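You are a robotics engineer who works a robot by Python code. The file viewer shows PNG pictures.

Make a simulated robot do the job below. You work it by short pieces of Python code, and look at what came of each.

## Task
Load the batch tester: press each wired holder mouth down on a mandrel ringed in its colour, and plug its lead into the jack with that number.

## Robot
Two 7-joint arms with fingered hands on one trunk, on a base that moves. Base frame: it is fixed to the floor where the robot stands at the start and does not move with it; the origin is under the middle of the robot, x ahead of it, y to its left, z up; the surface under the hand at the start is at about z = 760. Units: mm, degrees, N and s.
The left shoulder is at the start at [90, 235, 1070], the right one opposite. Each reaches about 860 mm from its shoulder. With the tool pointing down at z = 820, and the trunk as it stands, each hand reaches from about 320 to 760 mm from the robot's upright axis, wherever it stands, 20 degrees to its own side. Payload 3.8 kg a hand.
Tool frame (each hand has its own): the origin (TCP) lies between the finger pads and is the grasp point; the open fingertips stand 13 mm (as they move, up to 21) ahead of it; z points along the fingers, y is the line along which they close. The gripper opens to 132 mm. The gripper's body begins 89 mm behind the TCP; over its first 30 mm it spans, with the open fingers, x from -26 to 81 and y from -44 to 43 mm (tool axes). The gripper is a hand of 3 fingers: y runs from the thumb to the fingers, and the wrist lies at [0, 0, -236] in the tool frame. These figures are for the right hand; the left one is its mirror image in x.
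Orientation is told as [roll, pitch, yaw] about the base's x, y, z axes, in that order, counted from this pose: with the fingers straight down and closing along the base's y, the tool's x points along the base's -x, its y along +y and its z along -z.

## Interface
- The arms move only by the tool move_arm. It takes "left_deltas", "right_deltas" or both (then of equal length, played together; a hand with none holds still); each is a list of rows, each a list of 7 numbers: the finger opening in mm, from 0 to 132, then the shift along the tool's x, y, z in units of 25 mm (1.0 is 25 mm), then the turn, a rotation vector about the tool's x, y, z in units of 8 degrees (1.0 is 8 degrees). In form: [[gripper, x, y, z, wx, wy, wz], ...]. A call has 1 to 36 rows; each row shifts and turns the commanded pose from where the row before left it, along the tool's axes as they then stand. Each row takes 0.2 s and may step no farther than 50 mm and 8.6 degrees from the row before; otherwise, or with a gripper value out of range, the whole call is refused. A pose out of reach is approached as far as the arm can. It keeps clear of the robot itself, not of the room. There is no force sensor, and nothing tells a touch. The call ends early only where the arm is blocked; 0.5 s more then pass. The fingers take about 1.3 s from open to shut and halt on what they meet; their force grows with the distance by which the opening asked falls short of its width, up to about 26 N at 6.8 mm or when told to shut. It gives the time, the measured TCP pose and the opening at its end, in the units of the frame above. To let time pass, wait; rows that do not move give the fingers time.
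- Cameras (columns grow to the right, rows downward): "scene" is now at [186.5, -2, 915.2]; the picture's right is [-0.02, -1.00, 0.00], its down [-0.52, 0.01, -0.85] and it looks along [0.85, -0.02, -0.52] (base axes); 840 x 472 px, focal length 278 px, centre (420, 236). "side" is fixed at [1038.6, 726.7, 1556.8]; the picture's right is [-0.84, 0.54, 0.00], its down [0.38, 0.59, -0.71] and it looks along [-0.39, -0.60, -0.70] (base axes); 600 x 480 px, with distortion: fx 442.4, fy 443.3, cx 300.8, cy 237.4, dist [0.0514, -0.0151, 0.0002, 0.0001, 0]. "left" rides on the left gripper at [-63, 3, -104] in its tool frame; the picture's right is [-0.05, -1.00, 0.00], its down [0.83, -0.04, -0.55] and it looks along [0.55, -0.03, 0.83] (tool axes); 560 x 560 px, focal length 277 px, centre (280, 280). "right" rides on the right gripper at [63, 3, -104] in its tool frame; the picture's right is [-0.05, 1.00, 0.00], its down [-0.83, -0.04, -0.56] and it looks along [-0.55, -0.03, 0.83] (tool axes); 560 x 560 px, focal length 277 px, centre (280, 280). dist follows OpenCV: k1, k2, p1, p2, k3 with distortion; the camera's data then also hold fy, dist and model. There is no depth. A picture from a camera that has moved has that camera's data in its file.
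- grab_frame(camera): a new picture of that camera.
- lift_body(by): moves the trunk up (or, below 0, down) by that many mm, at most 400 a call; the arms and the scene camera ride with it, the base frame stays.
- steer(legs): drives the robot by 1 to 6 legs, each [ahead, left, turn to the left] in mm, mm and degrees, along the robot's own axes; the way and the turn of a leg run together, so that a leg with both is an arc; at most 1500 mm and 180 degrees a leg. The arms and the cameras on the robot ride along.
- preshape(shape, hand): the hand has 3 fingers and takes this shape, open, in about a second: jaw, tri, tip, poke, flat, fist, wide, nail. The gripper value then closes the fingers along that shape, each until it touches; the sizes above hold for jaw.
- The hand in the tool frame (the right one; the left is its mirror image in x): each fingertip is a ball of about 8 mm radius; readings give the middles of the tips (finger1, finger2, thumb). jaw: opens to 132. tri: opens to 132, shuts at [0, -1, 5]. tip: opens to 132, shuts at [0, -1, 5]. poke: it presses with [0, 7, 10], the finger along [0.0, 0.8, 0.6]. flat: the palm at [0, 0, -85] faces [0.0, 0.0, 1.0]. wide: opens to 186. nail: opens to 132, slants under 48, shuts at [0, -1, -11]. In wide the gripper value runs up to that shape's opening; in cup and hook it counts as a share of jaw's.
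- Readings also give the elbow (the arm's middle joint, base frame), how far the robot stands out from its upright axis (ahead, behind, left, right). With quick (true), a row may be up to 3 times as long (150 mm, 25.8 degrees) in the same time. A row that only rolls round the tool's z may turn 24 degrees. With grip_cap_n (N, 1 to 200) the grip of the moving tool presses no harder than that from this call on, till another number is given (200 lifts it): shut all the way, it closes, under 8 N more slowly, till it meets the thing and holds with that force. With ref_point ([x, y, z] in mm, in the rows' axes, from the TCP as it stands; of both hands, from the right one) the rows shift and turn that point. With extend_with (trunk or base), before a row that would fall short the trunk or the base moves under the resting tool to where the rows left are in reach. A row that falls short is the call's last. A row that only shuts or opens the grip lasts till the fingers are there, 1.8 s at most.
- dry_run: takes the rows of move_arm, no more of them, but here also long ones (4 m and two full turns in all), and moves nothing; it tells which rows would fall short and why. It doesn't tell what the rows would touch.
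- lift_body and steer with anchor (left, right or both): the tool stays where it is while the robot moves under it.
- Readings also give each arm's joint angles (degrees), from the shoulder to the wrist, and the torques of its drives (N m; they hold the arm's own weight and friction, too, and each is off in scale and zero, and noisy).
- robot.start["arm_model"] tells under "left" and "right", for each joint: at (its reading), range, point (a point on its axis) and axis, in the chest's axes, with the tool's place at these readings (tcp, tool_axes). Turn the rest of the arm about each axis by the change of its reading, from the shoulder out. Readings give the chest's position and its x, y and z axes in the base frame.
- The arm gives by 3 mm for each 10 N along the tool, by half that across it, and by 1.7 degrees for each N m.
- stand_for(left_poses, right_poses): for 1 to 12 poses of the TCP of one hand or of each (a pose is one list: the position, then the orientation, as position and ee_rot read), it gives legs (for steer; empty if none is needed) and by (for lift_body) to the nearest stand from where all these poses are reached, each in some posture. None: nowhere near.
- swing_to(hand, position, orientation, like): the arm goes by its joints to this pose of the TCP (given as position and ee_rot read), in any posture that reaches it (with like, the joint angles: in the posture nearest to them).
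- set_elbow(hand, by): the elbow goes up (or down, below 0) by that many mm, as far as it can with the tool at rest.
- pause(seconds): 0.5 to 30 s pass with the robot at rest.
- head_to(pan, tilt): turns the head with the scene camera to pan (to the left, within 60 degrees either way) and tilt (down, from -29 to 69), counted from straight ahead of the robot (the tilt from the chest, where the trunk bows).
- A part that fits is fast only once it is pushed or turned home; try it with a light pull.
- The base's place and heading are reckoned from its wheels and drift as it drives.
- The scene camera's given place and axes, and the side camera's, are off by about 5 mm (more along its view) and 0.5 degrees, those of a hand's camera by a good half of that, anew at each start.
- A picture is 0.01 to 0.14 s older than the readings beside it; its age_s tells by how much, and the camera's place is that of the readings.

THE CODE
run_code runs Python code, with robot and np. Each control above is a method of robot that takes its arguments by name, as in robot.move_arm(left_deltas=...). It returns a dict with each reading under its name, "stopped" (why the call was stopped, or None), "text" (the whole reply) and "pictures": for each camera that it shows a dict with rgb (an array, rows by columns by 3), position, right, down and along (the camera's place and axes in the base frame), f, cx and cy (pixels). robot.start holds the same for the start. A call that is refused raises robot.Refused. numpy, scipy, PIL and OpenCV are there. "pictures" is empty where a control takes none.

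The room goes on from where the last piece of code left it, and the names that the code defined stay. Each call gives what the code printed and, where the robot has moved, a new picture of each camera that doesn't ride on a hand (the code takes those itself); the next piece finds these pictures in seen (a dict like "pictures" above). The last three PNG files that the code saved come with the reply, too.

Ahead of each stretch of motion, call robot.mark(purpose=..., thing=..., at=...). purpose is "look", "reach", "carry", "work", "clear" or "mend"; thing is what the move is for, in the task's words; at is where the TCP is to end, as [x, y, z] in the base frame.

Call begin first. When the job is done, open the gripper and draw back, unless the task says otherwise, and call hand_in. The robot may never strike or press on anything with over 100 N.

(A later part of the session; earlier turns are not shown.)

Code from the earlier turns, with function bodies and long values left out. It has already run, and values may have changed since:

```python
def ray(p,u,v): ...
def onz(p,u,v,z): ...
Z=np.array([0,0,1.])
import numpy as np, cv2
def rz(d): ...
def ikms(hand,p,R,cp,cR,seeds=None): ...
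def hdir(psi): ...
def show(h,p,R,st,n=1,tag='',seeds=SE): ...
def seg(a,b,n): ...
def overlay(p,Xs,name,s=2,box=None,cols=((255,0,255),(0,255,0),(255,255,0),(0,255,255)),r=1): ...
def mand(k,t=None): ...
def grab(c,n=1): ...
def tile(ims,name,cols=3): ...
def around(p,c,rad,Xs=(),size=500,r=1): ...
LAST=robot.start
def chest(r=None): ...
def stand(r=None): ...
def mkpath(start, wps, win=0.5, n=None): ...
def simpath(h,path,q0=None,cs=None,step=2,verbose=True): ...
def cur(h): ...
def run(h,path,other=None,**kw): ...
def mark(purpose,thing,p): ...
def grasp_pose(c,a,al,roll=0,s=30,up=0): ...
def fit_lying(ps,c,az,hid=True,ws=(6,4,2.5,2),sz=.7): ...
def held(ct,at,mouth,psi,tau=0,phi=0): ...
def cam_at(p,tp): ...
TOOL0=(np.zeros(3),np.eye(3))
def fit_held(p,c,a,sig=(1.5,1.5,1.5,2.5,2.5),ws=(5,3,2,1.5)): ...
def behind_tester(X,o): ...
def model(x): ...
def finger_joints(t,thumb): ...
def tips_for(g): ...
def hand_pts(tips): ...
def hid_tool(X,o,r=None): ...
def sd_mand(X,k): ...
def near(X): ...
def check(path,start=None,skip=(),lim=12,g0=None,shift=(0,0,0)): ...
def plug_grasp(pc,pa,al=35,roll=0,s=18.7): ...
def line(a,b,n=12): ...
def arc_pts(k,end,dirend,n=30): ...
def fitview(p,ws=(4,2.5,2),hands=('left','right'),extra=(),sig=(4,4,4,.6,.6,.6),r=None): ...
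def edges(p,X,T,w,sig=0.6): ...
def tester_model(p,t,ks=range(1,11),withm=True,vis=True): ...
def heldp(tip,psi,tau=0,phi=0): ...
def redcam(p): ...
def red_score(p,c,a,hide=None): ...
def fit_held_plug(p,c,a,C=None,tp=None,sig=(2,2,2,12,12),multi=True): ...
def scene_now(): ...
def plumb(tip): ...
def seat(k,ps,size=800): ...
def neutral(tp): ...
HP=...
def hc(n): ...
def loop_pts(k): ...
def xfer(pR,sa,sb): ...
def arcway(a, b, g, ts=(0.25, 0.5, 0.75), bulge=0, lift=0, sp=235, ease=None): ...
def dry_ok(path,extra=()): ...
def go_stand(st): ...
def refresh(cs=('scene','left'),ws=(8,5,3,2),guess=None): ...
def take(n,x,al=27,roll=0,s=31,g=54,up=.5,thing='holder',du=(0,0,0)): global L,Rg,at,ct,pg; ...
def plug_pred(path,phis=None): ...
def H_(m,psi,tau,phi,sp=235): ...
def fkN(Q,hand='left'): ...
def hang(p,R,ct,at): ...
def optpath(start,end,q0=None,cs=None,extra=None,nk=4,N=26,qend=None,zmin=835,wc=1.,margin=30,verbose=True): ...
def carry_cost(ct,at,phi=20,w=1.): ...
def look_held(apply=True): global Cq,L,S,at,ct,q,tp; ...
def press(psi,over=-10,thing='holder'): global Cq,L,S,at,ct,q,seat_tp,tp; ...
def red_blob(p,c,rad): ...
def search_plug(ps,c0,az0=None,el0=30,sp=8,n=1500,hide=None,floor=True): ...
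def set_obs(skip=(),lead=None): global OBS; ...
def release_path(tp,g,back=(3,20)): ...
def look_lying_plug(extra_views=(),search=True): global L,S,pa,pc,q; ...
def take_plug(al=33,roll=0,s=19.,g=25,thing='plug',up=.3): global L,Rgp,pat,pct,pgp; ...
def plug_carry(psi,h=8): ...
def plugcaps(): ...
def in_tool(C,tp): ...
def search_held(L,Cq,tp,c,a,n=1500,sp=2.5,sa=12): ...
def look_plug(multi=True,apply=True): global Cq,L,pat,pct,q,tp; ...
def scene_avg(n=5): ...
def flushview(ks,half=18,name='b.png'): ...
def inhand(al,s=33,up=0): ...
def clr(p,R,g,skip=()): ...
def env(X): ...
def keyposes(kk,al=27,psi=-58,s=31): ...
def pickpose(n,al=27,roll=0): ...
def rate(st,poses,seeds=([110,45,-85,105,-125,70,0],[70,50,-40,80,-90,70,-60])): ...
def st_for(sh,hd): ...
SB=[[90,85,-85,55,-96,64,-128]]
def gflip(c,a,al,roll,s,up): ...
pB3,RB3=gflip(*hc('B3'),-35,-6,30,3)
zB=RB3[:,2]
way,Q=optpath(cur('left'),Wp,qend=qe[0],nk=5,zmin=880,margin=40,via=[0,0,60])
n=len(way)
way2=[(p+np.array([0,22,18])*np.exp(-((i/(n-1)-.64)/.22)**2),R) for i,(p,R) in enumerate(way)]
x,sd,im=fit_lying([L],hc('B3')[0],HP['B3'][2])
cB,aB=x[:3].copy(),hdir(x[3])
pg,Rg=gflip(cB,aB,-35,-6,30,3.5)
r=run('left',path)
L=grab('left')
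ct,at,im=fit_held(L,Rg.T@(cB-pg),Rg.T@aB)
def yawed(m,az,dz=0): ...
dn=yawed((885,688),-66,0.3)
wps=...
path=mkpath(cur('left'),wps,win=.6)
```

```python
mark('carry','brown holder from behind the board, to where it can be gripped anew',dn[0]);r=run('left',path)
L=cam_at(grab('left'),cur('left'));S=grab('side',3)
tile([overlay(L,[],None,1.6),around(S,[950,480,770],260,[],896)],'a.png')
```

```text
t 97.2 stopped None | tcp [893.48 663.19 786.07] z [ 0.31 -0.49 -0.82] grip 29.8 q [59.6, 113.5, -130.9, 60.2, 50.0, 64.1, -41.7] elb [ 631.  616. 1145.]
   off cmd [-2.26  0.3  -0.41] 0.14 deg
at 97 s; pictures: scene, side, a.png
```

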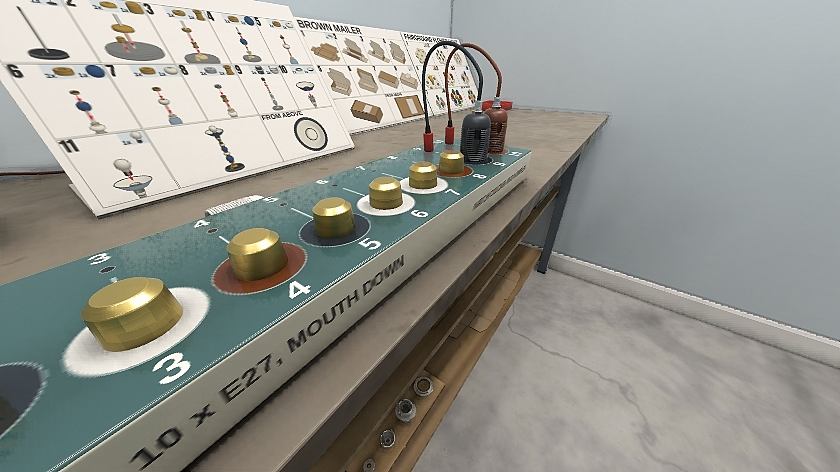

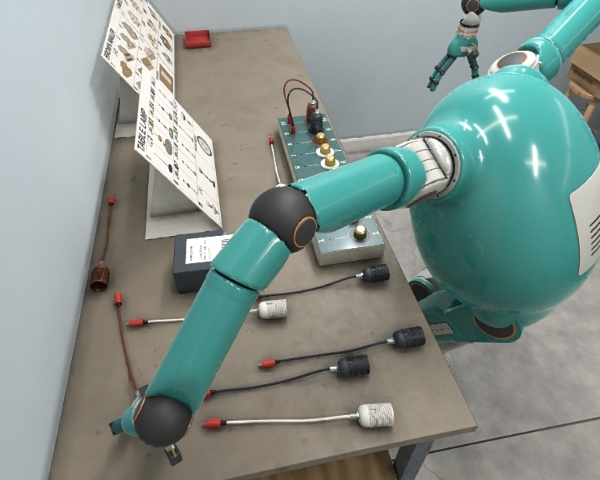

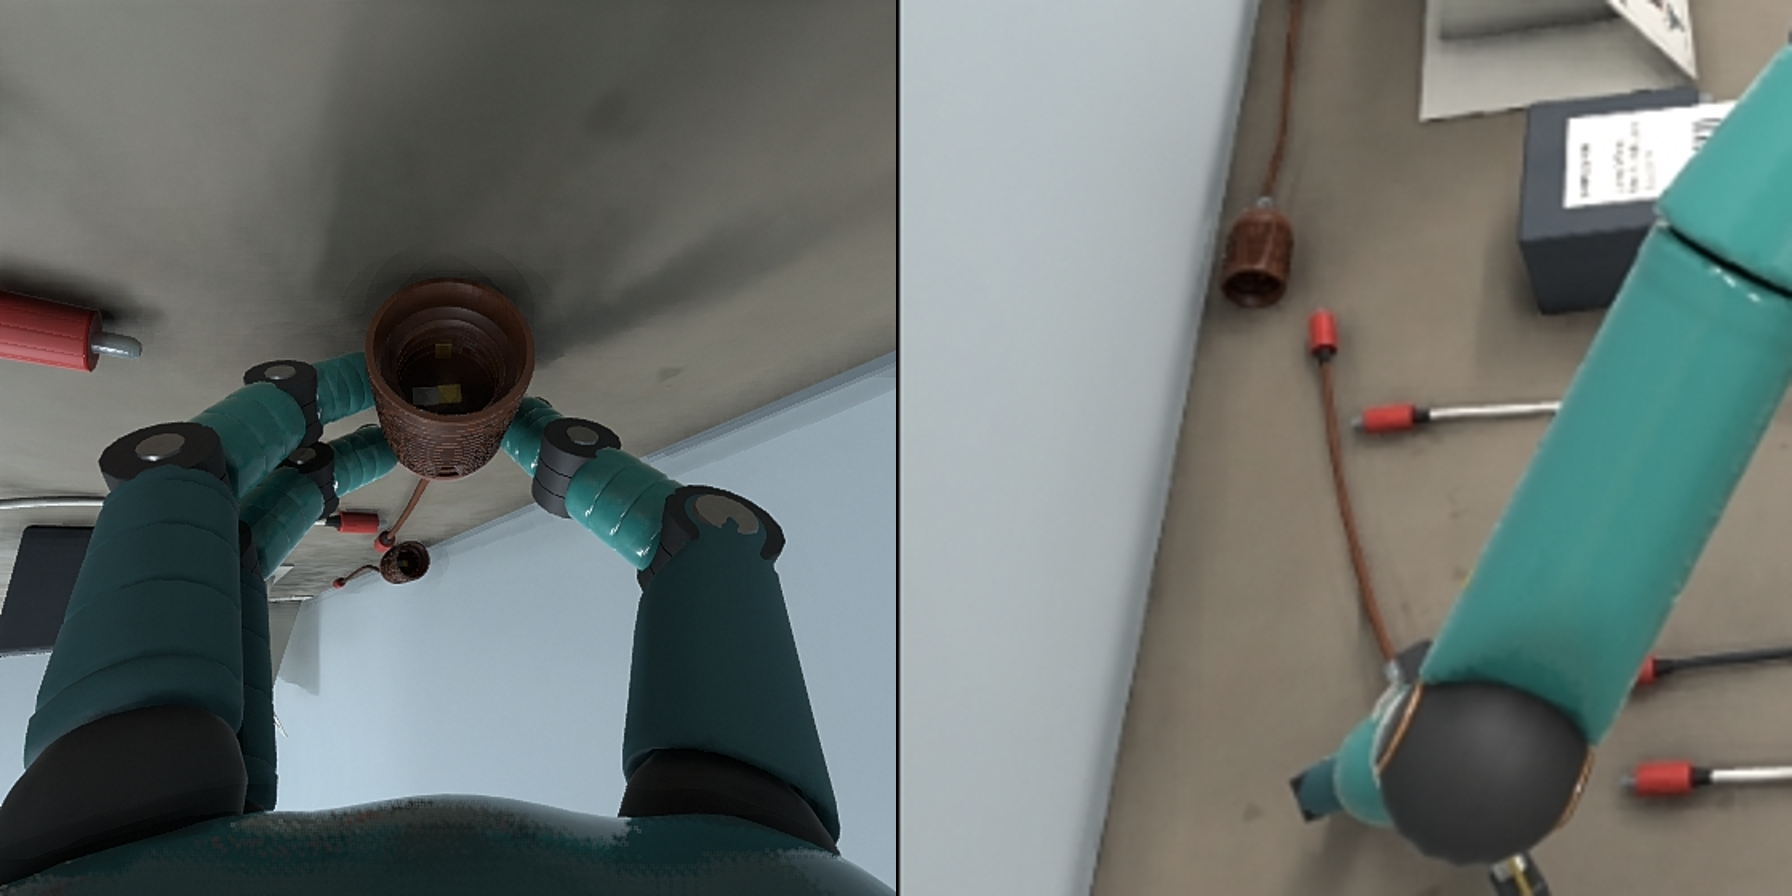

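```python
HP['B3']=[885,688,-66]
c,a=np.array([1012,351,778.7]),hdir(-89.9)
def rake(c,a,al,roll,s,g,el=33,dist=26.5):
    R=grasp_pose(c,a,al,roll,s,0)[1];side=np.cross(Z,a)
    fc=c+s*a+dist*(side*np.cos(np.radians(el))+Z*np.sin(np.radians(el)));w=g/2+8.3
    p0=fc-R@[0,w,4.8];mid=p0+R@[0,0,4.7];p1=p0+[0,0,c[2]+.5-mid[2]]
    return p0,p1,R
set_obs(skip=('B2',))
for al,roll,g in ((14,-12,90),(16,-12,90),(18,-12,90),(16,-9,100),(16,-14,80)):
    p0,p1,R_=rake(c,a,al,roll,34,g);print(al,roll,g,np.round(p0),np.round(p1),clr(p0,R_,g),clr(p1,R_,40))
    show('left',p1,R_,stand(),1,'    ',SB)
```

```text
14 -12 90 [981. 316. 787.] [981. 316. 784.] {'table': (3.7, [0, -54, 4]), 'wall': (4.8, [-21, 66, -18])} {'table': (5.9, [0, -29, 4])}
     [  95.   78.  -84.   43.  -91.   77. -135.] err 0.0 ('board', 'fore', 21) elb [ 690.  421. 1067.]
16 -12 90 [981. 316. 787.] [981. 316. 784.] {'table': (3.7, [0, -54, 4]), 'wall': (4.6, [-21, 66, -18])} {'table': (5.9, [0, -29, 4])}
     [  95.   76.  -84.   41.  -93.   79. -135.] err 0.0 ('board', 'fore', 16) elb [ 689.  412. 1064.]
18 -12 90 [981. 315. 787.] [981. 315. 784.] {'table': (3.7, [0, -54, 4]), 'wall': (4.4, [-21, 66, -18]), 'board': (13.8, [0, 0, -236])} {'table': (5.9, [0, -29, 4])}
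     [  94.   74.  -79.   39.  -98.   82. -135.] err 0.1 ('board', 'fore', 13) elb [ 688.  404. 1056.]
16 -9 100 [976. 316. 789.] [976. 316. 784.] {'table': (7.6, [0, -59, 4]), 'wall': (4.9, [-21, 70, -18])} {'table': (7.4, [0, -29, 4])}
     [  95.   74.  -82.   37.  -92.   82. -139.] err 0.0 ('board', 'fore', 21) elb [ 688.  402. 1059.]
16 -14 80 [986. 316. 786.] [986. 316. 784.] {'table': (2.4, [0, -49, 4]), 'wall': (3.8, [-21, 62, -18])} {'table': (4.9, [0, -29, 4]), 'wall': (13.8, [-23, 59, -47])}
     [  96.   76.  -86.   43.  -93.   77. -133.] err 0.0 ('board', 'fore', 15) elb [ 689.  414. 1067.]
at 97 s; pictures: none, as the robot has not moved
```

```python
p0r,p1r,Rr=rake(c,a,16,-9,34,100)
pre=(p0r+[-9,8,52],Rr);show('left',*pre,stand(),1,'pre',SB)
pc_,Rc_=cur('left');st=(pc_-45*Rc_[:,2]+[0,0,8],Rc_)
qe=ikms('left',*pre,*chest(),SB)[0][0];W2_=(pre[0]+[-10,25,14],Rr)
way,Q=optpath(st,W2_,qend=qe,nk=5,zmin=850,margin=40,via=[0,0,30])
n=len(way);path=[(pc_,Rc_,50)]+mkpath((pc_,Rc_),[(*st,50,130)]+[(p,R,50 if i<n*.6 else 100,235,42) for i,(p,R) in enumerate(way)]+[(*pre,100,120)],win=.5)
set_obs(skip=('B3',));check(path[3:],start=path[2][:2],lim=45);simpath('left',path,step=3);dry_ok(path,[(p0r,Rr,100)])
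```

```text
pre [ 101.   81.  -84.   47.  -92.   87. -136.] err 0.0 ('board', 'fore', 30) elb [ 689.  431. 1095.]
cost 609 end err 0.2
[882. 685. 831.] [ 0.3 -0.5 -0.8] [  58.  119. -130.   61.   47.   68.  -40.] elb [ 616.  623. 1169.]
[886. 618. 852.] [ 0.1 -0.5 -0.8] [  68.  120. -120.   55.   20.   73.  -59.] elb [ 616.  623. 1168.]
[892. 552. 852.] [-0.1 -0.4 -0.9] [  80.  116. -107.   51.  -11.   78.  -75.] elb [ 633.  607. 1153.]
[903. 486. 850.] [-0.2 -0.2 -1. ] [ 91. 109. -97.  52. -41.  83. -93.] elb [ 655.  575. 1138.]
[926. 419. 850.] [-0.1  0.1 -1. ] [  99.   99.  -91.   55.  -68.   86. -111.] elb [ 677.  524. 1126.]
[957. 349. 855.] [ 0.1  0.3 -0.9] [ 104.   89.  -89.   58.  -90.   86. -133.] elb [ 690.  469. 1117.]
hand clearance {'table': (27.6, 0, [-12, 33, 5]), 'wall': (13.9, 28, [-21, 70, -18]), 'box': (33.3, 20, [0, -59, 4]), 'B2': (37.4, 28, [-12, 58, 5]), 'board': (32.3, 28, [0, 0, -236])}
2 [890. 671. 803.] [  59.  116. -131.   60.   49.   66.  -41.] e0.0 ('table', 'cam', 71) [ 626.  618. 1153.]
5 [884. 661. 840.] [  59.  120. -125.   59.   39.   70.  -47.] e0.0 ('table', 'cam', 109) [ 616.  623. 1171.]
8 [886. 622. 851.] [  61.  119. -116.   56.   25.   74.  -59.] e0.0 ('table', 'cam', 127) [ 619.  619. 1170.]
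11 [888. 582. 853.] [  63.  118. -105.   53.    7.   76.  -69.] e0.0 ('wall', 'cam', 93) [ 627.  611. 1163.]
14 [893. 542. 852.] [ 67. 115. -95.  52. -12.  79. -79.] e0.0 ('wall', 'cam', 62) [ 637.  600. 1153.]
17 [899. 503. 850.] [ 74. 111. -86.  52. -32.  82. -88.] e0.0 ('wall', 'cam', 43) [ 649.  585. 1141.]
20 [910. 464. 850.] [ 82. 106. -81.  53. -52.  85. -98.] e0.0 ('wall', 'cam', 37) [ 663.  562. 1129.]
23 [924. 424. 850.] [  89.  100.  -79.   54.  -69.   88. -109.] e0.0 ('wall', 'cam', 44) [ 677.  531. 1119.]
26 [942. 383. 852.] [  95.   94.  -80.   56.  -83.   89. -122.] e0.0 ('wall', 'cam', 61) [ 686.  498. 1113.]
29 [961. 338. 848.] [  99.   86.  -82.   54.  -93.   88. -133.] e0.0 ('board', 'fore', 42) [ 692.  457. 1103.]
31 [967. 324. 841.] [ 100.   83.  -82.   50.  -93.   87. -135.] e0.0 ('board', 'fore', 30) [ 694.  437. 1095.]
32 rows: every row is in reach
at 97 s; pictures: scene, side
```

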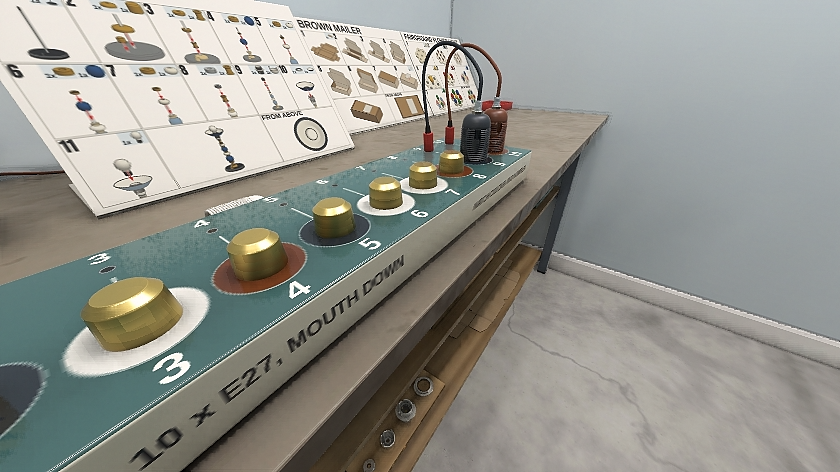

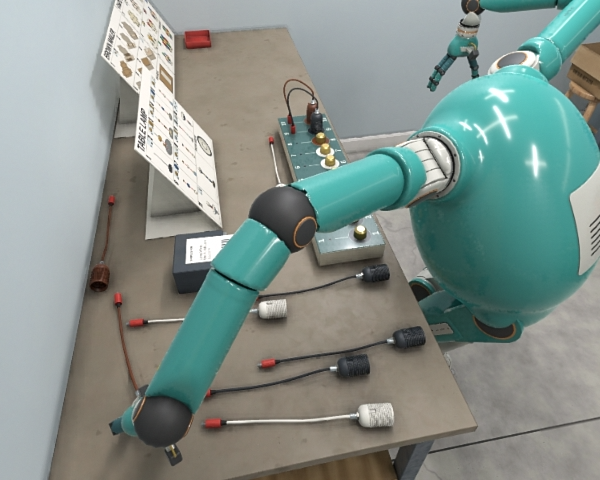

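```python
pa_=[(pc_,Rc_,50)]+mkpath((pc_,Rc_),[(*st,50,130)],win=.3)
mark('clear','brown holder from behind the board',st[0]);r=run('left',pa_)
path=mkpath(cur('left'),[(p,R,50 if i<n*.6 else 100,235,42) for i,(p,R) in enumerate(way)]+[(*pre,100,120)],win=.5);dry_ok(path)
mark('reach','brown holder by the wall',p1r);r=run('left',path);print(r['left_fingertips'])
L=cam_at(grab('left'),cur('left'));x,sd,im=fit_lying([L],hc('B2')[0],HP['B2'][2]);print(x,sd)
pc_,Rc_=cur('left');jp=np.array([j for i,t in enumerate(r['left_fingertips']) for j in (np.array(t),*finger_joints(np.array(t),i==2)[:2])])
tile([overlay(L,[seg([1048,200,759.5],[1048,450,759.5],26)[0],pc_+jp@Rc_.T],None,1.7,r=2)]+(im if isinstance(im,list) else [im]),'a.png')
```

```text
t 99.4 stopped None | tcp [878.93 683.14 830.77] z [ 0.31 -0.49 -0.82] grip 49.3 q [49.5, 118.2, -124.1, 61.9, 49.8, 68.6, -41.5] elb [ 621.  619. 1174.]
   off cmd [-2.79 -1.76 -0.37] 0.14 deg
29 rows: every row is in reach
t 105.5 stopped None | tcp [965.55 321.71 840.57] z [ 0.15  0.28 -0.95] grip 97.6 q [93.7, 81.7, -69.9, 49.8, -99.4, 90.9, -134.7] elb [ 693.  437. 1084.]
   off cmd [-1.43 -1.91  0.  ] 0.31 deg
[[-12.3, 58.2, 5.0], [12.2, 57.9, 5.3], [-0.1, -59.4, 4.4]]
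[1013.52  353.62  778.    -89.49] [0.21 0.31 0.4  0.18]
at 106 s; pictures: scene, side, a.png
```

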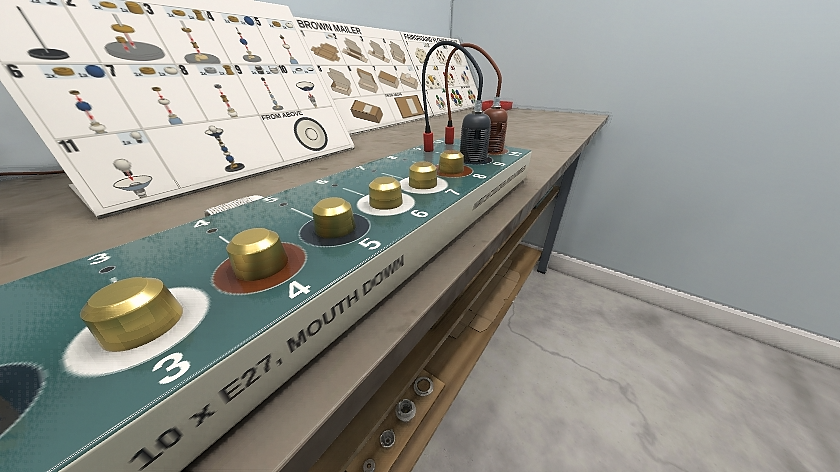

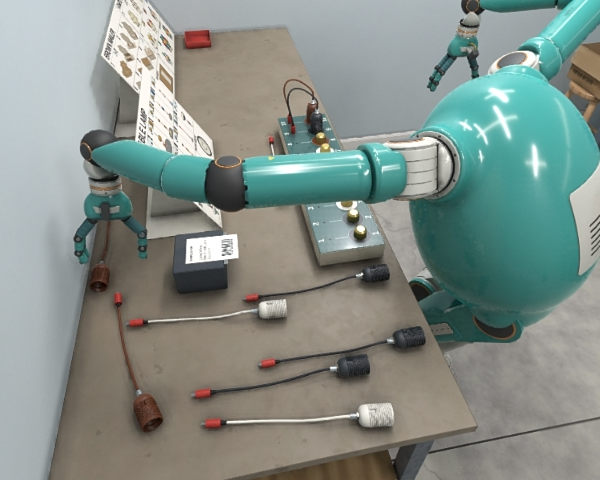

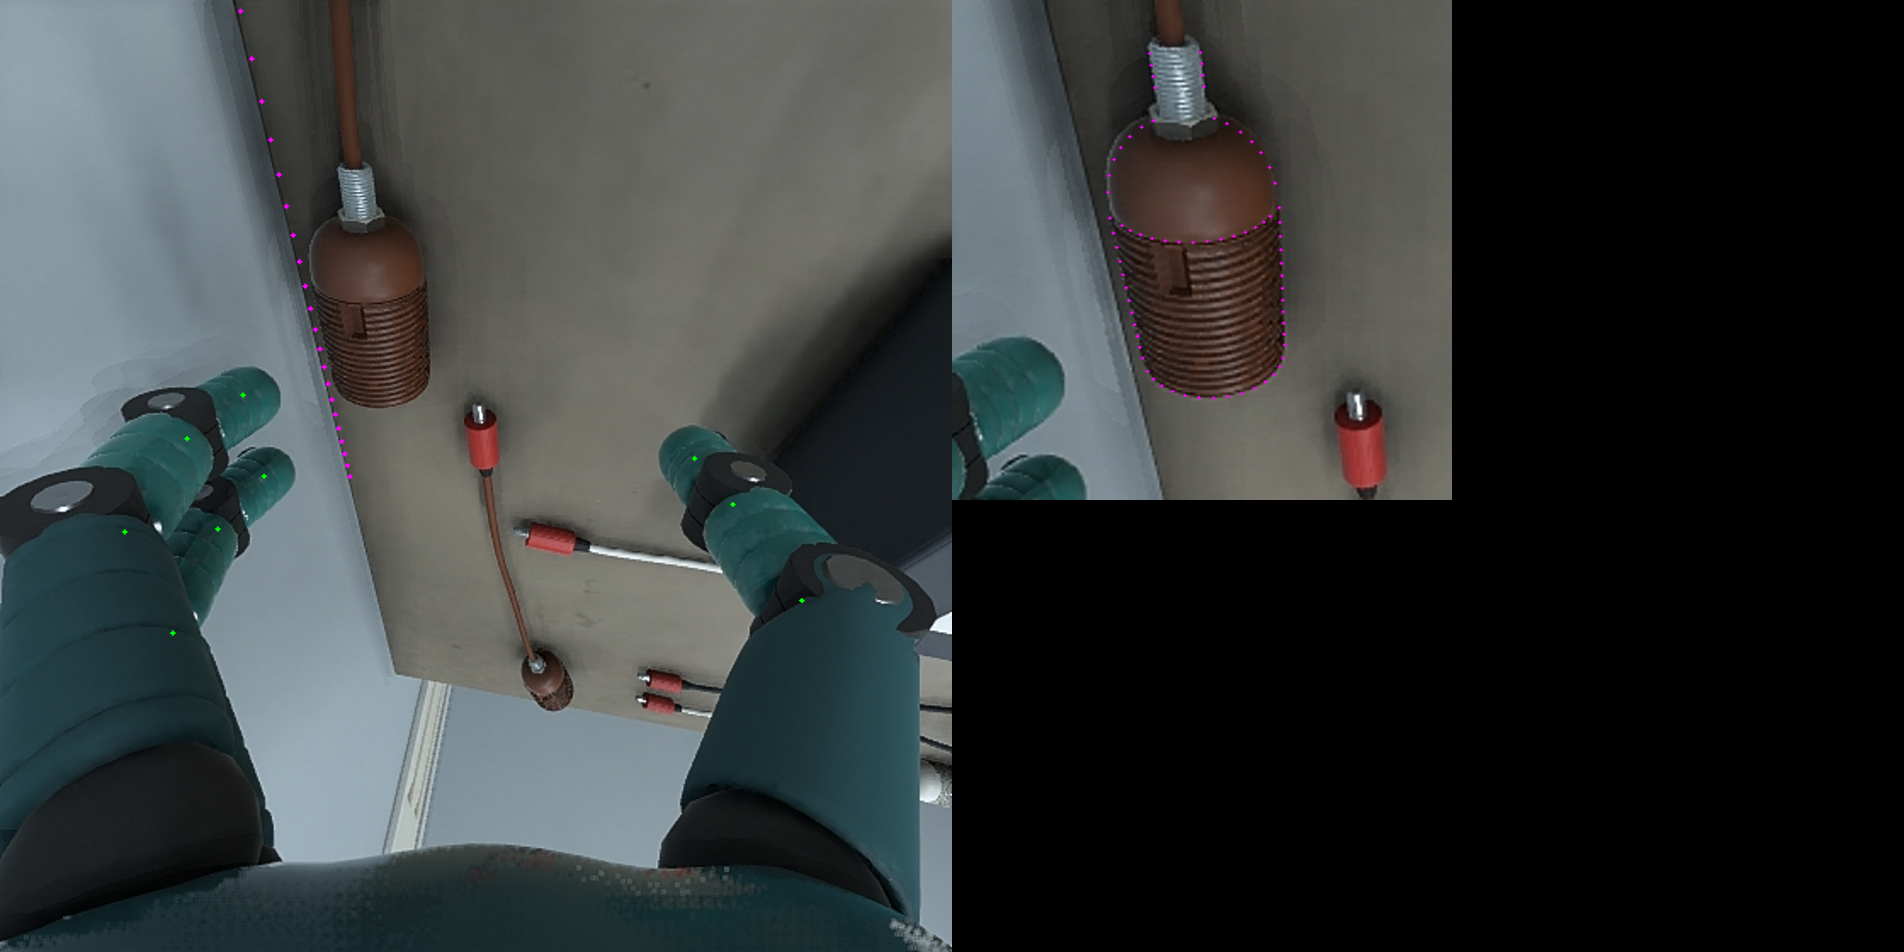

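```python
for px in ((233,2),(296,270),(350,485),(395,672)): print(onz(L,px[0]/1.7,px[1]/1.7,759.5))
for px in ((424,690),(386,845)): print('skirting top',[np.round(onz(L,px[0]/1.7,px[1]/1.7,z_)) for z_ in (70,100)])
for px in ((449,690),(418,845)): print('floor line',np.round(onz(L,px[0]/1.7,px[1]/1.7,0)))
T=cam_at(L,TOOL0)
for nm,px,xx in (('k1',(166,401),-21.5),('k2',(62,496),-23.5),('tk1',(747,470),-9.5),('tk2',(864,578),-11.5)):
    d=ray(T,px[0]/1.7,px[1]/1.7);d=d[1] if isinstance(d,tuple) else d;print(nm,T['position']+d*(xx-T['position'][0])/d[0])
print(jp)
```

```text
[1049.55  251.25  759.5 ]
[1050.24  323.65  759.5 ]
[1049.29  453.22  759.5 ]
[1049.23  788.77  759.5 ]
skirting top [array([1271., 3386.,   70.]), array([1260., 3275.,  100.])]
skirting top [array([ 5010., 39590.,    70.]), array([ 4867., 38205.,   100.])]
floor line [1123. 3532.    0.]
floor line [ 2480. 30247.     0.]
k1 [-21.5   61.32 -18.98]
k2 [-23.5   56.13 -52.83]
tk1 [ -9.5  -60.39 -15.68]
tk2 [-11.5  -61.63 -50.34]
[[-12.3   58.2    5.  ]
 [-12.3   60.59 -17.5 ]
 [-12.3   55.42 -47.  ]
 [ 12.2   57.9    5.3 ]
 [ 12.2   60.36 -17.5 ]
 [ 12.2   55.35 -47.  ]
 [ -0.1  -59.4    4.4 ]
 [ -0.1  -60.44 -16.  ]
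 [ -0.1  -59.73 -45.  ]]
at 106 s; pictures: none, as the robot has not moved
```

```python
cB,aB=x[:3].copy(),hdir(x[3]);cB[2]=778.4
_fj=finger_joints
def finger_joints(t,thumb):
    k1,k2,k3=_fj(t,thumb);w=abs(t[1])
    if not thumb and w>58: k1=k1.copy();k1[1]=np.interp(w,[58,74],[61.2,72.6])
    return k1,k2,k3
p0r,p1r,Rr=rake(cB,aB,16,-4,35,124,el=6.5,dist=26.0);print(p0r,p1r)
_env1=env
def env(X):
    d=_env1(X);d['wall']=1049.7-X[:,0];return d
HP['B2']=[cB[0],cB[1],x[3]];set_obs()
wps=[(p0r+[-2.5,2,36],Rr,124,60,20),(p0r+[-.3,0,20],Rr,124,45),(p0r,Rr,124,40)]
path=mkpath(cur('left'),wps,win=.3);check(path,lim=30,g0=98);simpath('left',path,step=2)
fin=[(p0r*.5+p1r*.5,Rr,95),(p1r,Rr,70),(p1r,Rr,0)];dry_ok(path+fin)
```

```text
[969.23 316.9  781.04] [969.23 316.9  783.41]
hand clearance {'wall': (1.7, 6, [-12, 70, 5]), 'B2': (-1.5, 7, [-12, 70, 0]), 'table': (4.3, 7, [0, -71, 4])}
1 [967. 321. 826.] [  94.   78.  -70.   42.  -98.   91. -139.] e0.0 ('board', 'fore', 30) [ 695.  420. 1072.]
3 [968. 318. 807.] [  93.   73.  -70.   33.  -98.   91. -143.] e0.0 ('board', 'fore', 26) [ 693.  398. 1058.]
5 [969. 317. 791.] [  92.   72.  -70.   31.  -98.   89. -144.] e0.0 ('board', 'fore', 23) [ 692.  392. 1050.]
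7 [969. 317. 781.] [  91.   71.  -70.   30.  -98.   88. -144.] e0.0 ('board', 'fore', 23) [ 691.  389. 1044.]
11 rows: every row is in reach
at 106 s; pictures: scene, side
```

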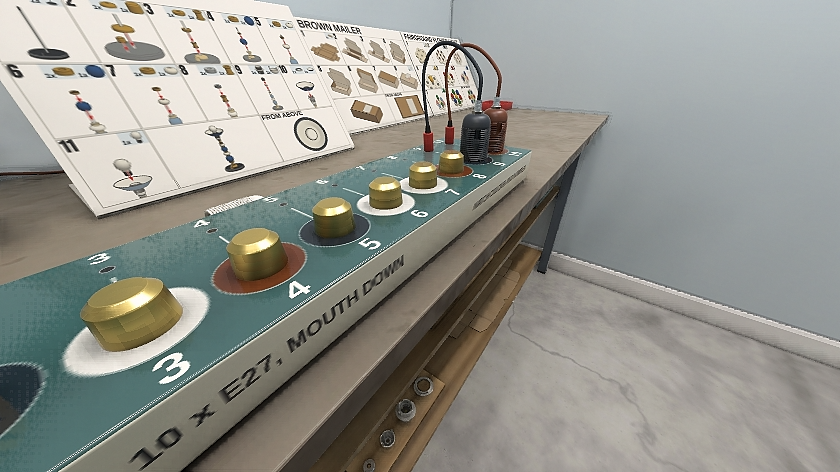

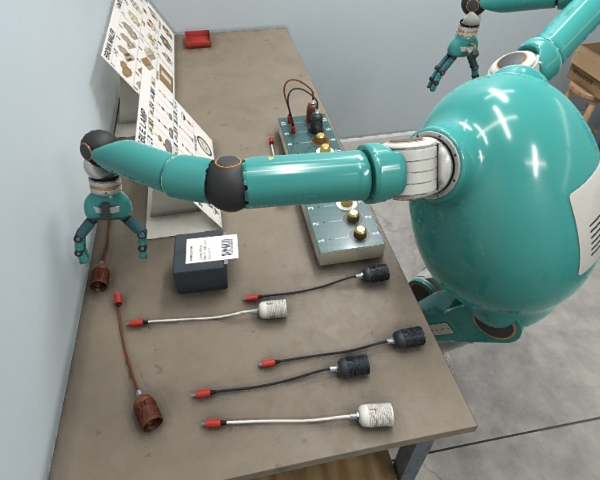

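```python
tq0=np.array(LAST['left_joint torques']);r=run('left',path);print(r['left_fingertips'])
L=cam_at(grab('left'),cur('left'));x2,sd,im=fit_lying([L],cB,x[3]);print(x2,sd)
tile([overlay(L,[seg([1049.7,200,759.5],[1049.7,450,759.5],26)[0]],None,1.7,r=2)]+(im if isinstance(im,list) else [im]),'a.png')
```

```text
t 107.4 stopped None | tcp [968.97 316.59 780.57] z [ 0.06  0.28 -0.96] grip 123.2 q [91.6, 70.5, -70.2, 30.1, -97.6, 88.2, -144.1] elb [ 691.  391. 1044.]
   off cmd [-0.26 -0.32 -0.47] 0.16 deg
[[-12.8, 69.9, 5.0], [12.6, 69.6, 4.5], [0.0, -71.1, 3.7]]
[1012.33  351.97  778.    -89.75] [0.16 0.35 0.24 0.13]
at 107 s; pictures: scene, side, a.png
```

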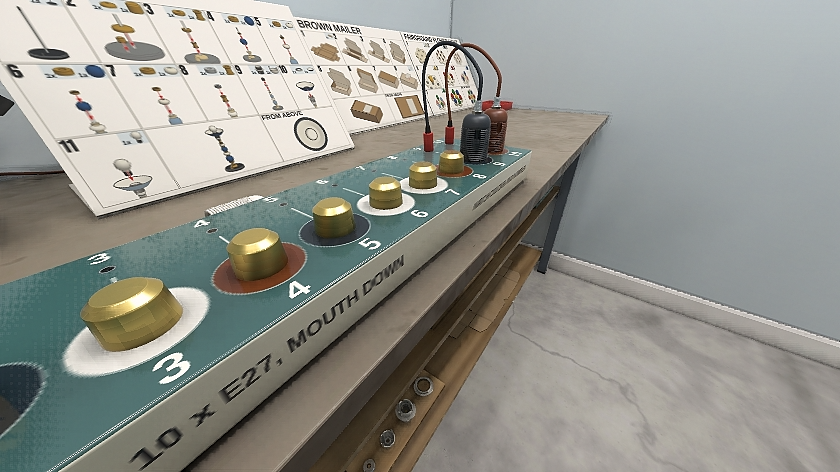

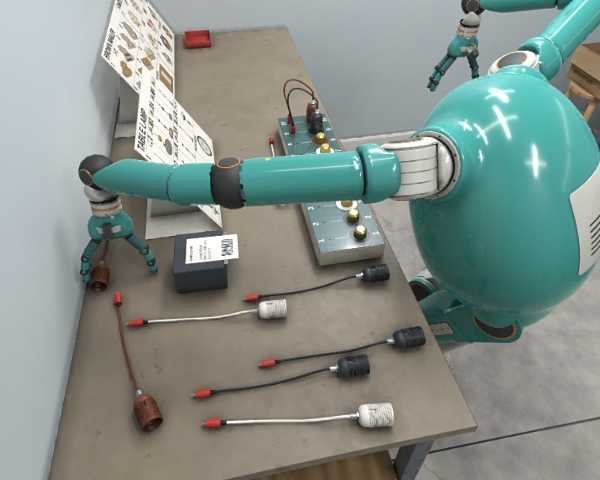

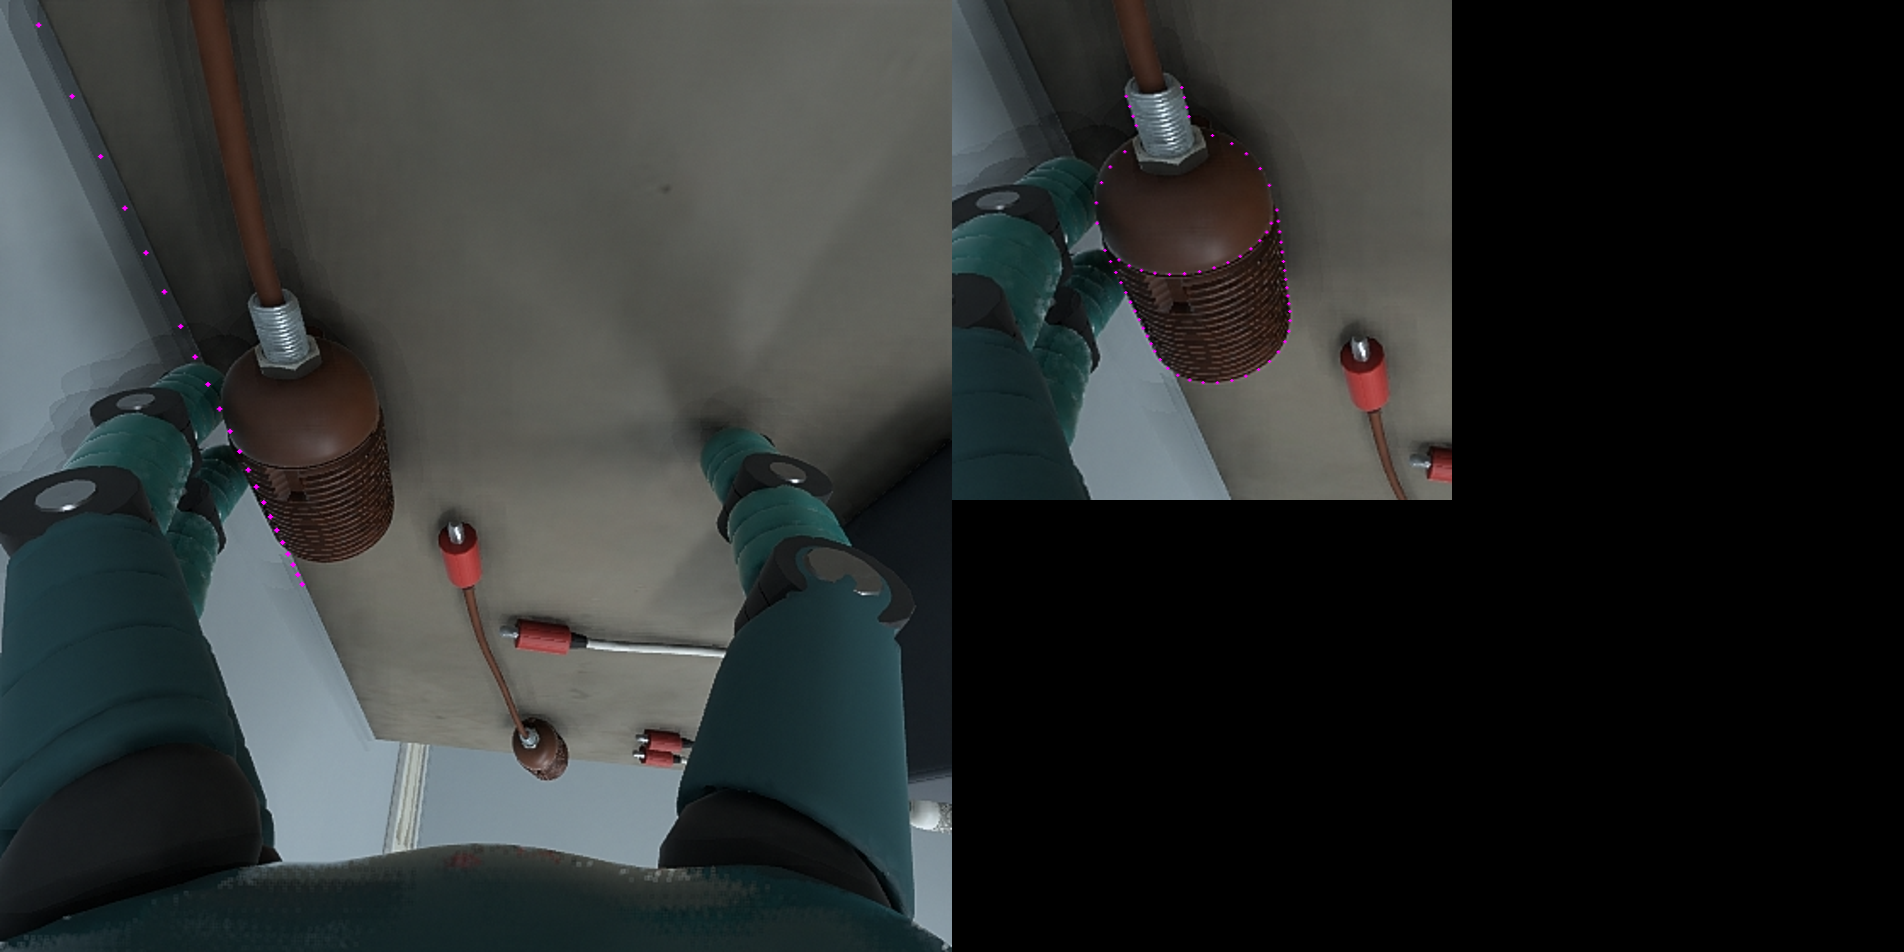

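```python
fin=[(p0r*.6+p1r*.4,Rr,108),(p1r,Rr,92),(p1r,Rr,76),(p1r,Rr,60),(p1r,Rr,0)]
r=run('left',fin);print(r['left_fingertips']);pg,Rg=p1r,Rr;HP.pop('B2');L=grab('left')
c_=np.array([(pg+4.7*Rg[:,2])[0],352,778.2])
ct,at,im=fit_held(L,Rg.T@(c_-pg),Rg.T@aB);tile([overlay(L,[],None,1.4),im],'a.png')
```

```text
t 111.7 stopped None | tcp [967.19 316.77 781.37] z [ 0.06  0.28 -0.96] grip 35.3 q [91.5, 71.4, -70.1, 31.7, -97.5, 88.5, -143.5] elb [ 692.  391. 1046.]
   off cmd [-2.04 -0.13 -2.04] 0.16 deg
[[-11.7, 27.7, 5.5], [12.0, 23.2, 5.0], [0.0, -26.7, 4.2]]
held change [-0.98 -1.63  0.79  2.25 -0.54] sd [0.64 0.13 0.74 0.52 0.26] -> [30.96 -1.68 16.62] [-0.95  0.01 -0.31] alpha 18.2 mid [ 2.47 -1.39  7.22]
at 112 s; pictures: scene, side, a.png
```

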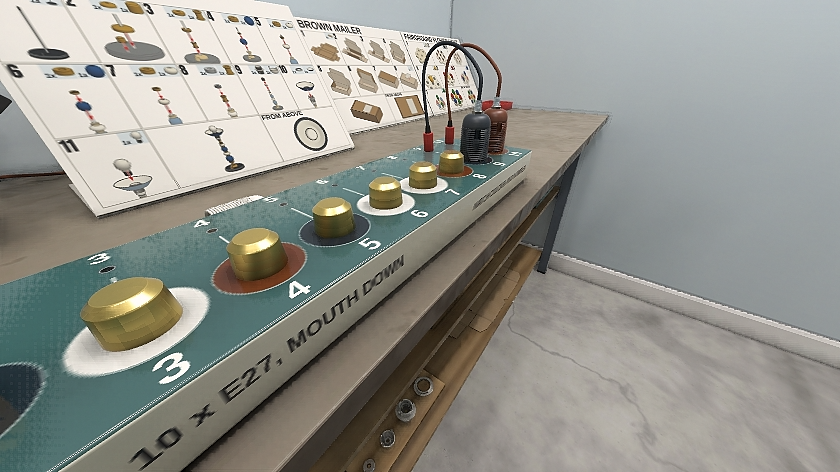

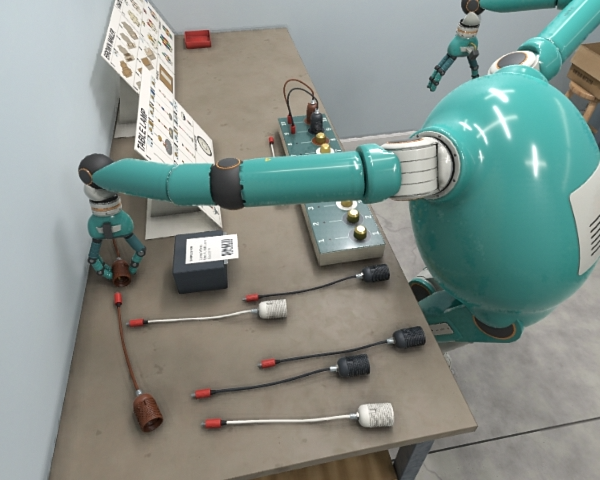

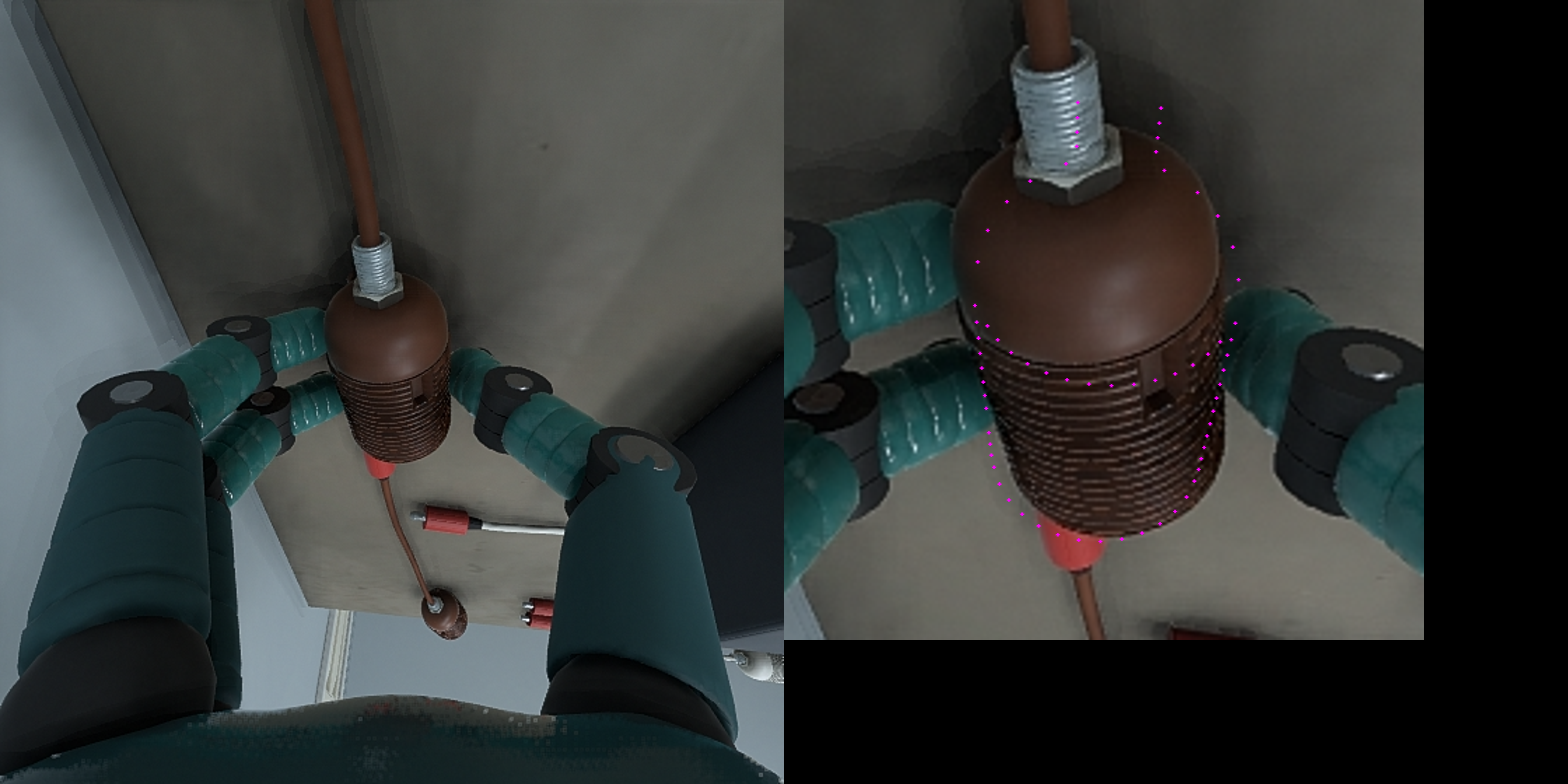

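```python
L=grab('left');a0=Rg.T@hdir(-79.5);m0=np.array([1.5,-.5,5.5])
ct,at,im=fit_held(L,m0-30*a0,a0,sig=(2,2,2,4,4));ct,at,im=fit_held(L,ct,at)
tile([im],'a.png');print(ct,at,Rg@at,pg+Rg@ct)
print({k_:v for k_,v in robot.grab_frame(camera='left').items() if 'finger' in k_ or 'gripper' in k_})
```

```text
held change [-1.82  0.27  0.81  0.52  0.46] sd [0.51 0.08 0.59 0.35 0.14] -> [28.14 -5.19 14.38] [-0.95  0.17 -0.27] alpha 15.6 mid [-0.32 -0.23  6.31]
held change [-0.29  0.   -0.33  0.16  0.01] sd [0.47 0.07 0.55 0.34 0.13] -> [27.83 -5.18 14.12] [-0.95  0.17 -0.27] alpha 15.8 mid [-0.62 -0.23  5.97]
[27.83 -5.18 14.12] [-0.95  0.17 -0.27] [ 0.17 -0.98  0.01] [964.2  347.5  777.15]
{}
at 112 s; pictures: a.png
```

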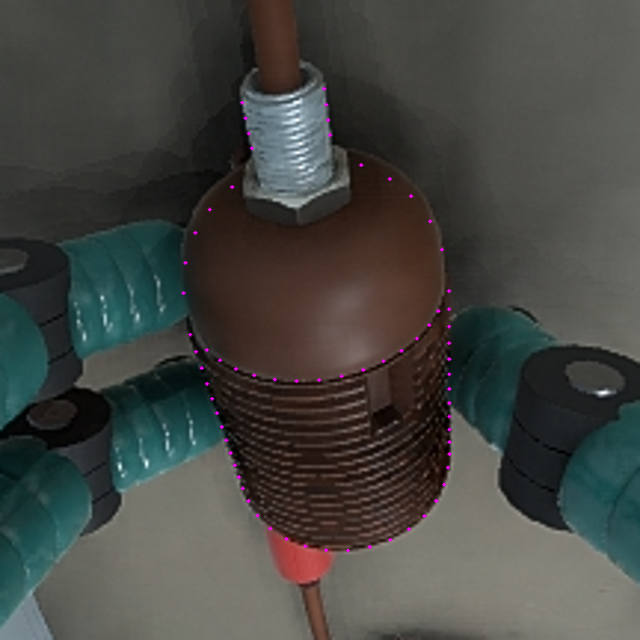

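```python
k=8;M=mand(8);set_obs()
def clr2(p,R,tips,skip=(),lim=14):
    sp=hand_pts(np.array(tips));X=p+sp[:,:3]@R.T;out={}
    for kk,v in near(X).items():
        v=v-sp[:,3]
        if v.min()<lim and kk not in skip: out[kk]=(round(float(v.min()),1),np.round(sp[v.argmin(),:3]).astype(int).tolist())
    return out
tips=np.array(LAST['left_fingertips'])
for psi in (-45,-52,-58,-64,-70,-76):
    p,R=held(ct,at,M+[0,0,2],psi);print(psi,np.round(p),np.round(R[:,1],2),clr2(p,R,tips,('m8',)),clr(p,R,44,('m8',)))
    show('left',p,R,stand(),1,'     ',[[130,15,-120,115,-145,95,60]])
```

```text
-45 [403. -74. 842.] [0.73 0.66 0.17] {'m7': (3.7, [21, 38, -22])} {'m7': (3.5, [21, 38, -22])}
      [ 138.    7. -123.  109. -135.  100.   54.] err 0.0 ('tester', 'hand', 32) elb [ 419.  123. 1145.]
-52 [403. -73. 842.] [0.81 0.57 0.17] {'tester': (11.9, [36, 0, -90]), 'm7': (5.2, [12, 42, -26])} {'tester': (11.9, [36, 0, -90]), 'm7': (6.2, [23, 43, -37])}
      [ 136.   11. -123.  114. -145.   99.   52.] err 0.0 ('tester', 'hand', 27) elb [ 443.  129. 1144.]
-58 [404. -73. 842.] [0.86 0.48 0.17] {'tester': (10.8, [36, 0, -90]), 'm7': (6.4, [23, 37, -42])} {'tester': (10.8, [36, 0, -90]), 'm7': (6.7, [23, 39, -42])}
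      [ 140.   11. -128.  118. -149.   95.   55.] err 0.0 ('tester', 'hand', 24) elb [ 439.  132. 1161.]
-64 [404. -73. 842.] [0.91 0.39 0.17] {'tester': (10.8, [36, 0, -90]), 'm7': (8.1, [23, 36, -47])} {'tester': (10.8, [36, 0, -90]), 'm7': (9.4, [23, 37, -47])}
      [ 145.    9. -135.  121. -153.   89.   63.] err 0.0 ('mand', 'hand', 16) elb [ 418.  134. 1183.]
-70 [405. -72. 842.] [0.94 0.29 0.17] {'tester': (10.8, [36, 0, -90]), 'm6': (9.1, [36, 0, -90]), 'm7': (11.6, [23, 36, -47])} {'tester': (10.8, [36, 0, -90]), 'm6': (9.1, [36, 0, -90]), 'm7': (12.9, [23, 37, -47])}
      [ 147.    9. -140.  123. -160.   87.   66.] err 0.1 ('mand', 'hand', 9) elb [ 414.  136. 1193.]
-76 [405. -72. 842.] [0.97 0.19 0.17] {'tester': (10.8, [36, 0, -90]), 'm6': (-0.4, [36, 0, -90])} {'tester': (10.8, [36, 0, -90]), 'm6': (-0.4, [36, 0, -90])}
      [ 152.    3. -147.  125. -164.   83.   75.] err 6.0 ('mand', 'hand', 6) elb [ 379.  137. 1205.]
at 112 s; pictures: none, as the robot has not moved
```

```python
cc=carry_cost(ct,at,phi=20,w=1.3)
def extra8(ts,p,R):
    r=cc(ts,p,R);tip,tau,h=hang(p,R,ct,at)
    r.append(np.maximum(0,880-tip[:,2])*np.clip((tip[:,1]-215)/40,0,1)*np.clip((tip[:,0]-640)/40,0,1)*np.clip((900-tip[:,0])/40,0,1)*.6)
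    r.append(np.maximum(0,255-tip[:,1])*np.clip((950-tip[:,0])/30,0,1)*np.clip((tip[:,0]-700)/40,0,1)*.6)
    return r
up=(pg+[-3,30,45],Rg);end=held(ct,at,M+[70,110,118],-54,22,30)
qe=ikms('left',*end,*chest(),[[130,15,-120,115,-145,95,60]])[0][0]
way,Q=optpath(up,end,qend=qe,extra=extra8,via=[0,120,230],nk=6,N=31)
wps=[(*up,0,120)]+[(p,R,0,235,42) for p,R in way]+[H_(M+[30,30,58],-59,11,32,150),H_(M+[0,0,30],-61,0,0,80)]
path=mkpath(cur('left'),wps,win=.6);check(path,lim=30,g0=36)
tip,tau,h=hang(np.array([w[0] for w in path]),np.array([w[1] for w in path]),ct,at)
for i in range(0,len(path),2): print(i,np.round(path[i][0]),'tau %.0f az %.0f'%(tau[i],np.degrees(np.arctan2(h[i,1],h[i,0]))),'plug',np.round(tip[i]))
```

```text
cost 2941 end err 1.8
[966. 347. 828.] [ 0.1  0.3 -1. ] [  92.   80.  -69.   42.  -97.   92. -142.] elb [ 695.  435. 1074.]
[ 888.  390. 1030.] [ 0.3  0.1 -1. ] [ 111.  114.  -70.   86.  -90.   99. -105.] elb [ 637.  591. 1168.]
[ 759.  413. 1193.] [ 0.6 -0.4 -0.7] [140. 136. -58. 114. -81. 101. -90.] elb [ 565.  687. 1128.]
[ 623.  323. 1249.] [ 0.4 -0.7 -0.6] [151. 124. -48. 125. -68. 100. -71.] elb [ 603.  648. 1146.]
[ 542.  156. 1205.] [ 0.4 -0.6 -0.7] [155.  90. -64. 129. -79.  99. -11.] elb [ 644.  488. 1243.]
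[ 510.   23. 1097.] [ 0.6 -0.5 -0.6] [ 151.   60.  -86.  127. -104.   99.   35.] elb [ 603.  319. 1272.]
[483.  41. 956.] [ 0.5 -0.8 -0.3] [ 154.   40. -132.  152. -156.   97.   75.] elb [ 541.  235. 1270.]
hand clearance {'table': (10.1, 0, [-12, 26, 5]), 'wall': (24.6, 0, [-23, 58, -47]), 'm8': (27.3, 37, [12, 26, 5])}
0 [969. 318. 786.] tau 89 az -80 plug [997. 164. 545.]
2 [967. 336. 814.] tau 89 az -80 plug [995. 182. 575.]
4 [953. 355. 884.] tau 86 az -75 plug [996. 200. 648.]
6 [920. 375. 968.] tau 78 az -67 plug [986. 220. 743.]
8 [ 877.  394. 1049.] tau 65 az -61 plug [965. 238. 840.]
10 [ 829.  409. 1122.] tau 49 az -58 plug [925. 256. 937.]
12 [ 765.  412. 1186.] tau 34 az -66 plug [ 838.  252. 1022.]
14 [ 691.  387. 1232.] tau 26 az -87 plug [ 703.  220. 1080.]
16 [ 626.  324. 1247.] tau 21 az -83 plug [ 648.  162. 1101.]
18 [ 578.  246. 1236.] tau 24 az -51 plug [ 683.  117. 1086.]
20 [ 545.  164. 1207.] tau 30 az -24 plug [ 700.   91. 1050.]
22 [ 522.   87. 1162.] tau 33 az -3 plug [ 695.   74. 1001.]
24 [ 511.   26. 1095.] tau 30 az 15 plug [677.  67. 938.]
26 [ 506.    7. 1024.] tau 24 az 34 plug [644.  93. 876.]
28 [488.  28. 967.] tau 22 az 34 plug [623. 111. 823.]
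30 [463.   5. 930.] tau 17 az 30 plug [599.  78. 791.]
32 [440. -36. 900.] tau 11 az 31 plug [569.  36. 769.]
34 [419. -59. 882.] tau 5 az 31 plug [542.   9. 758.]
36 [405. -72. 871.] tau 0 az 31 plug [524.  -7. 752.]
at 112 s; pictures: none, as the robot has not moved
```

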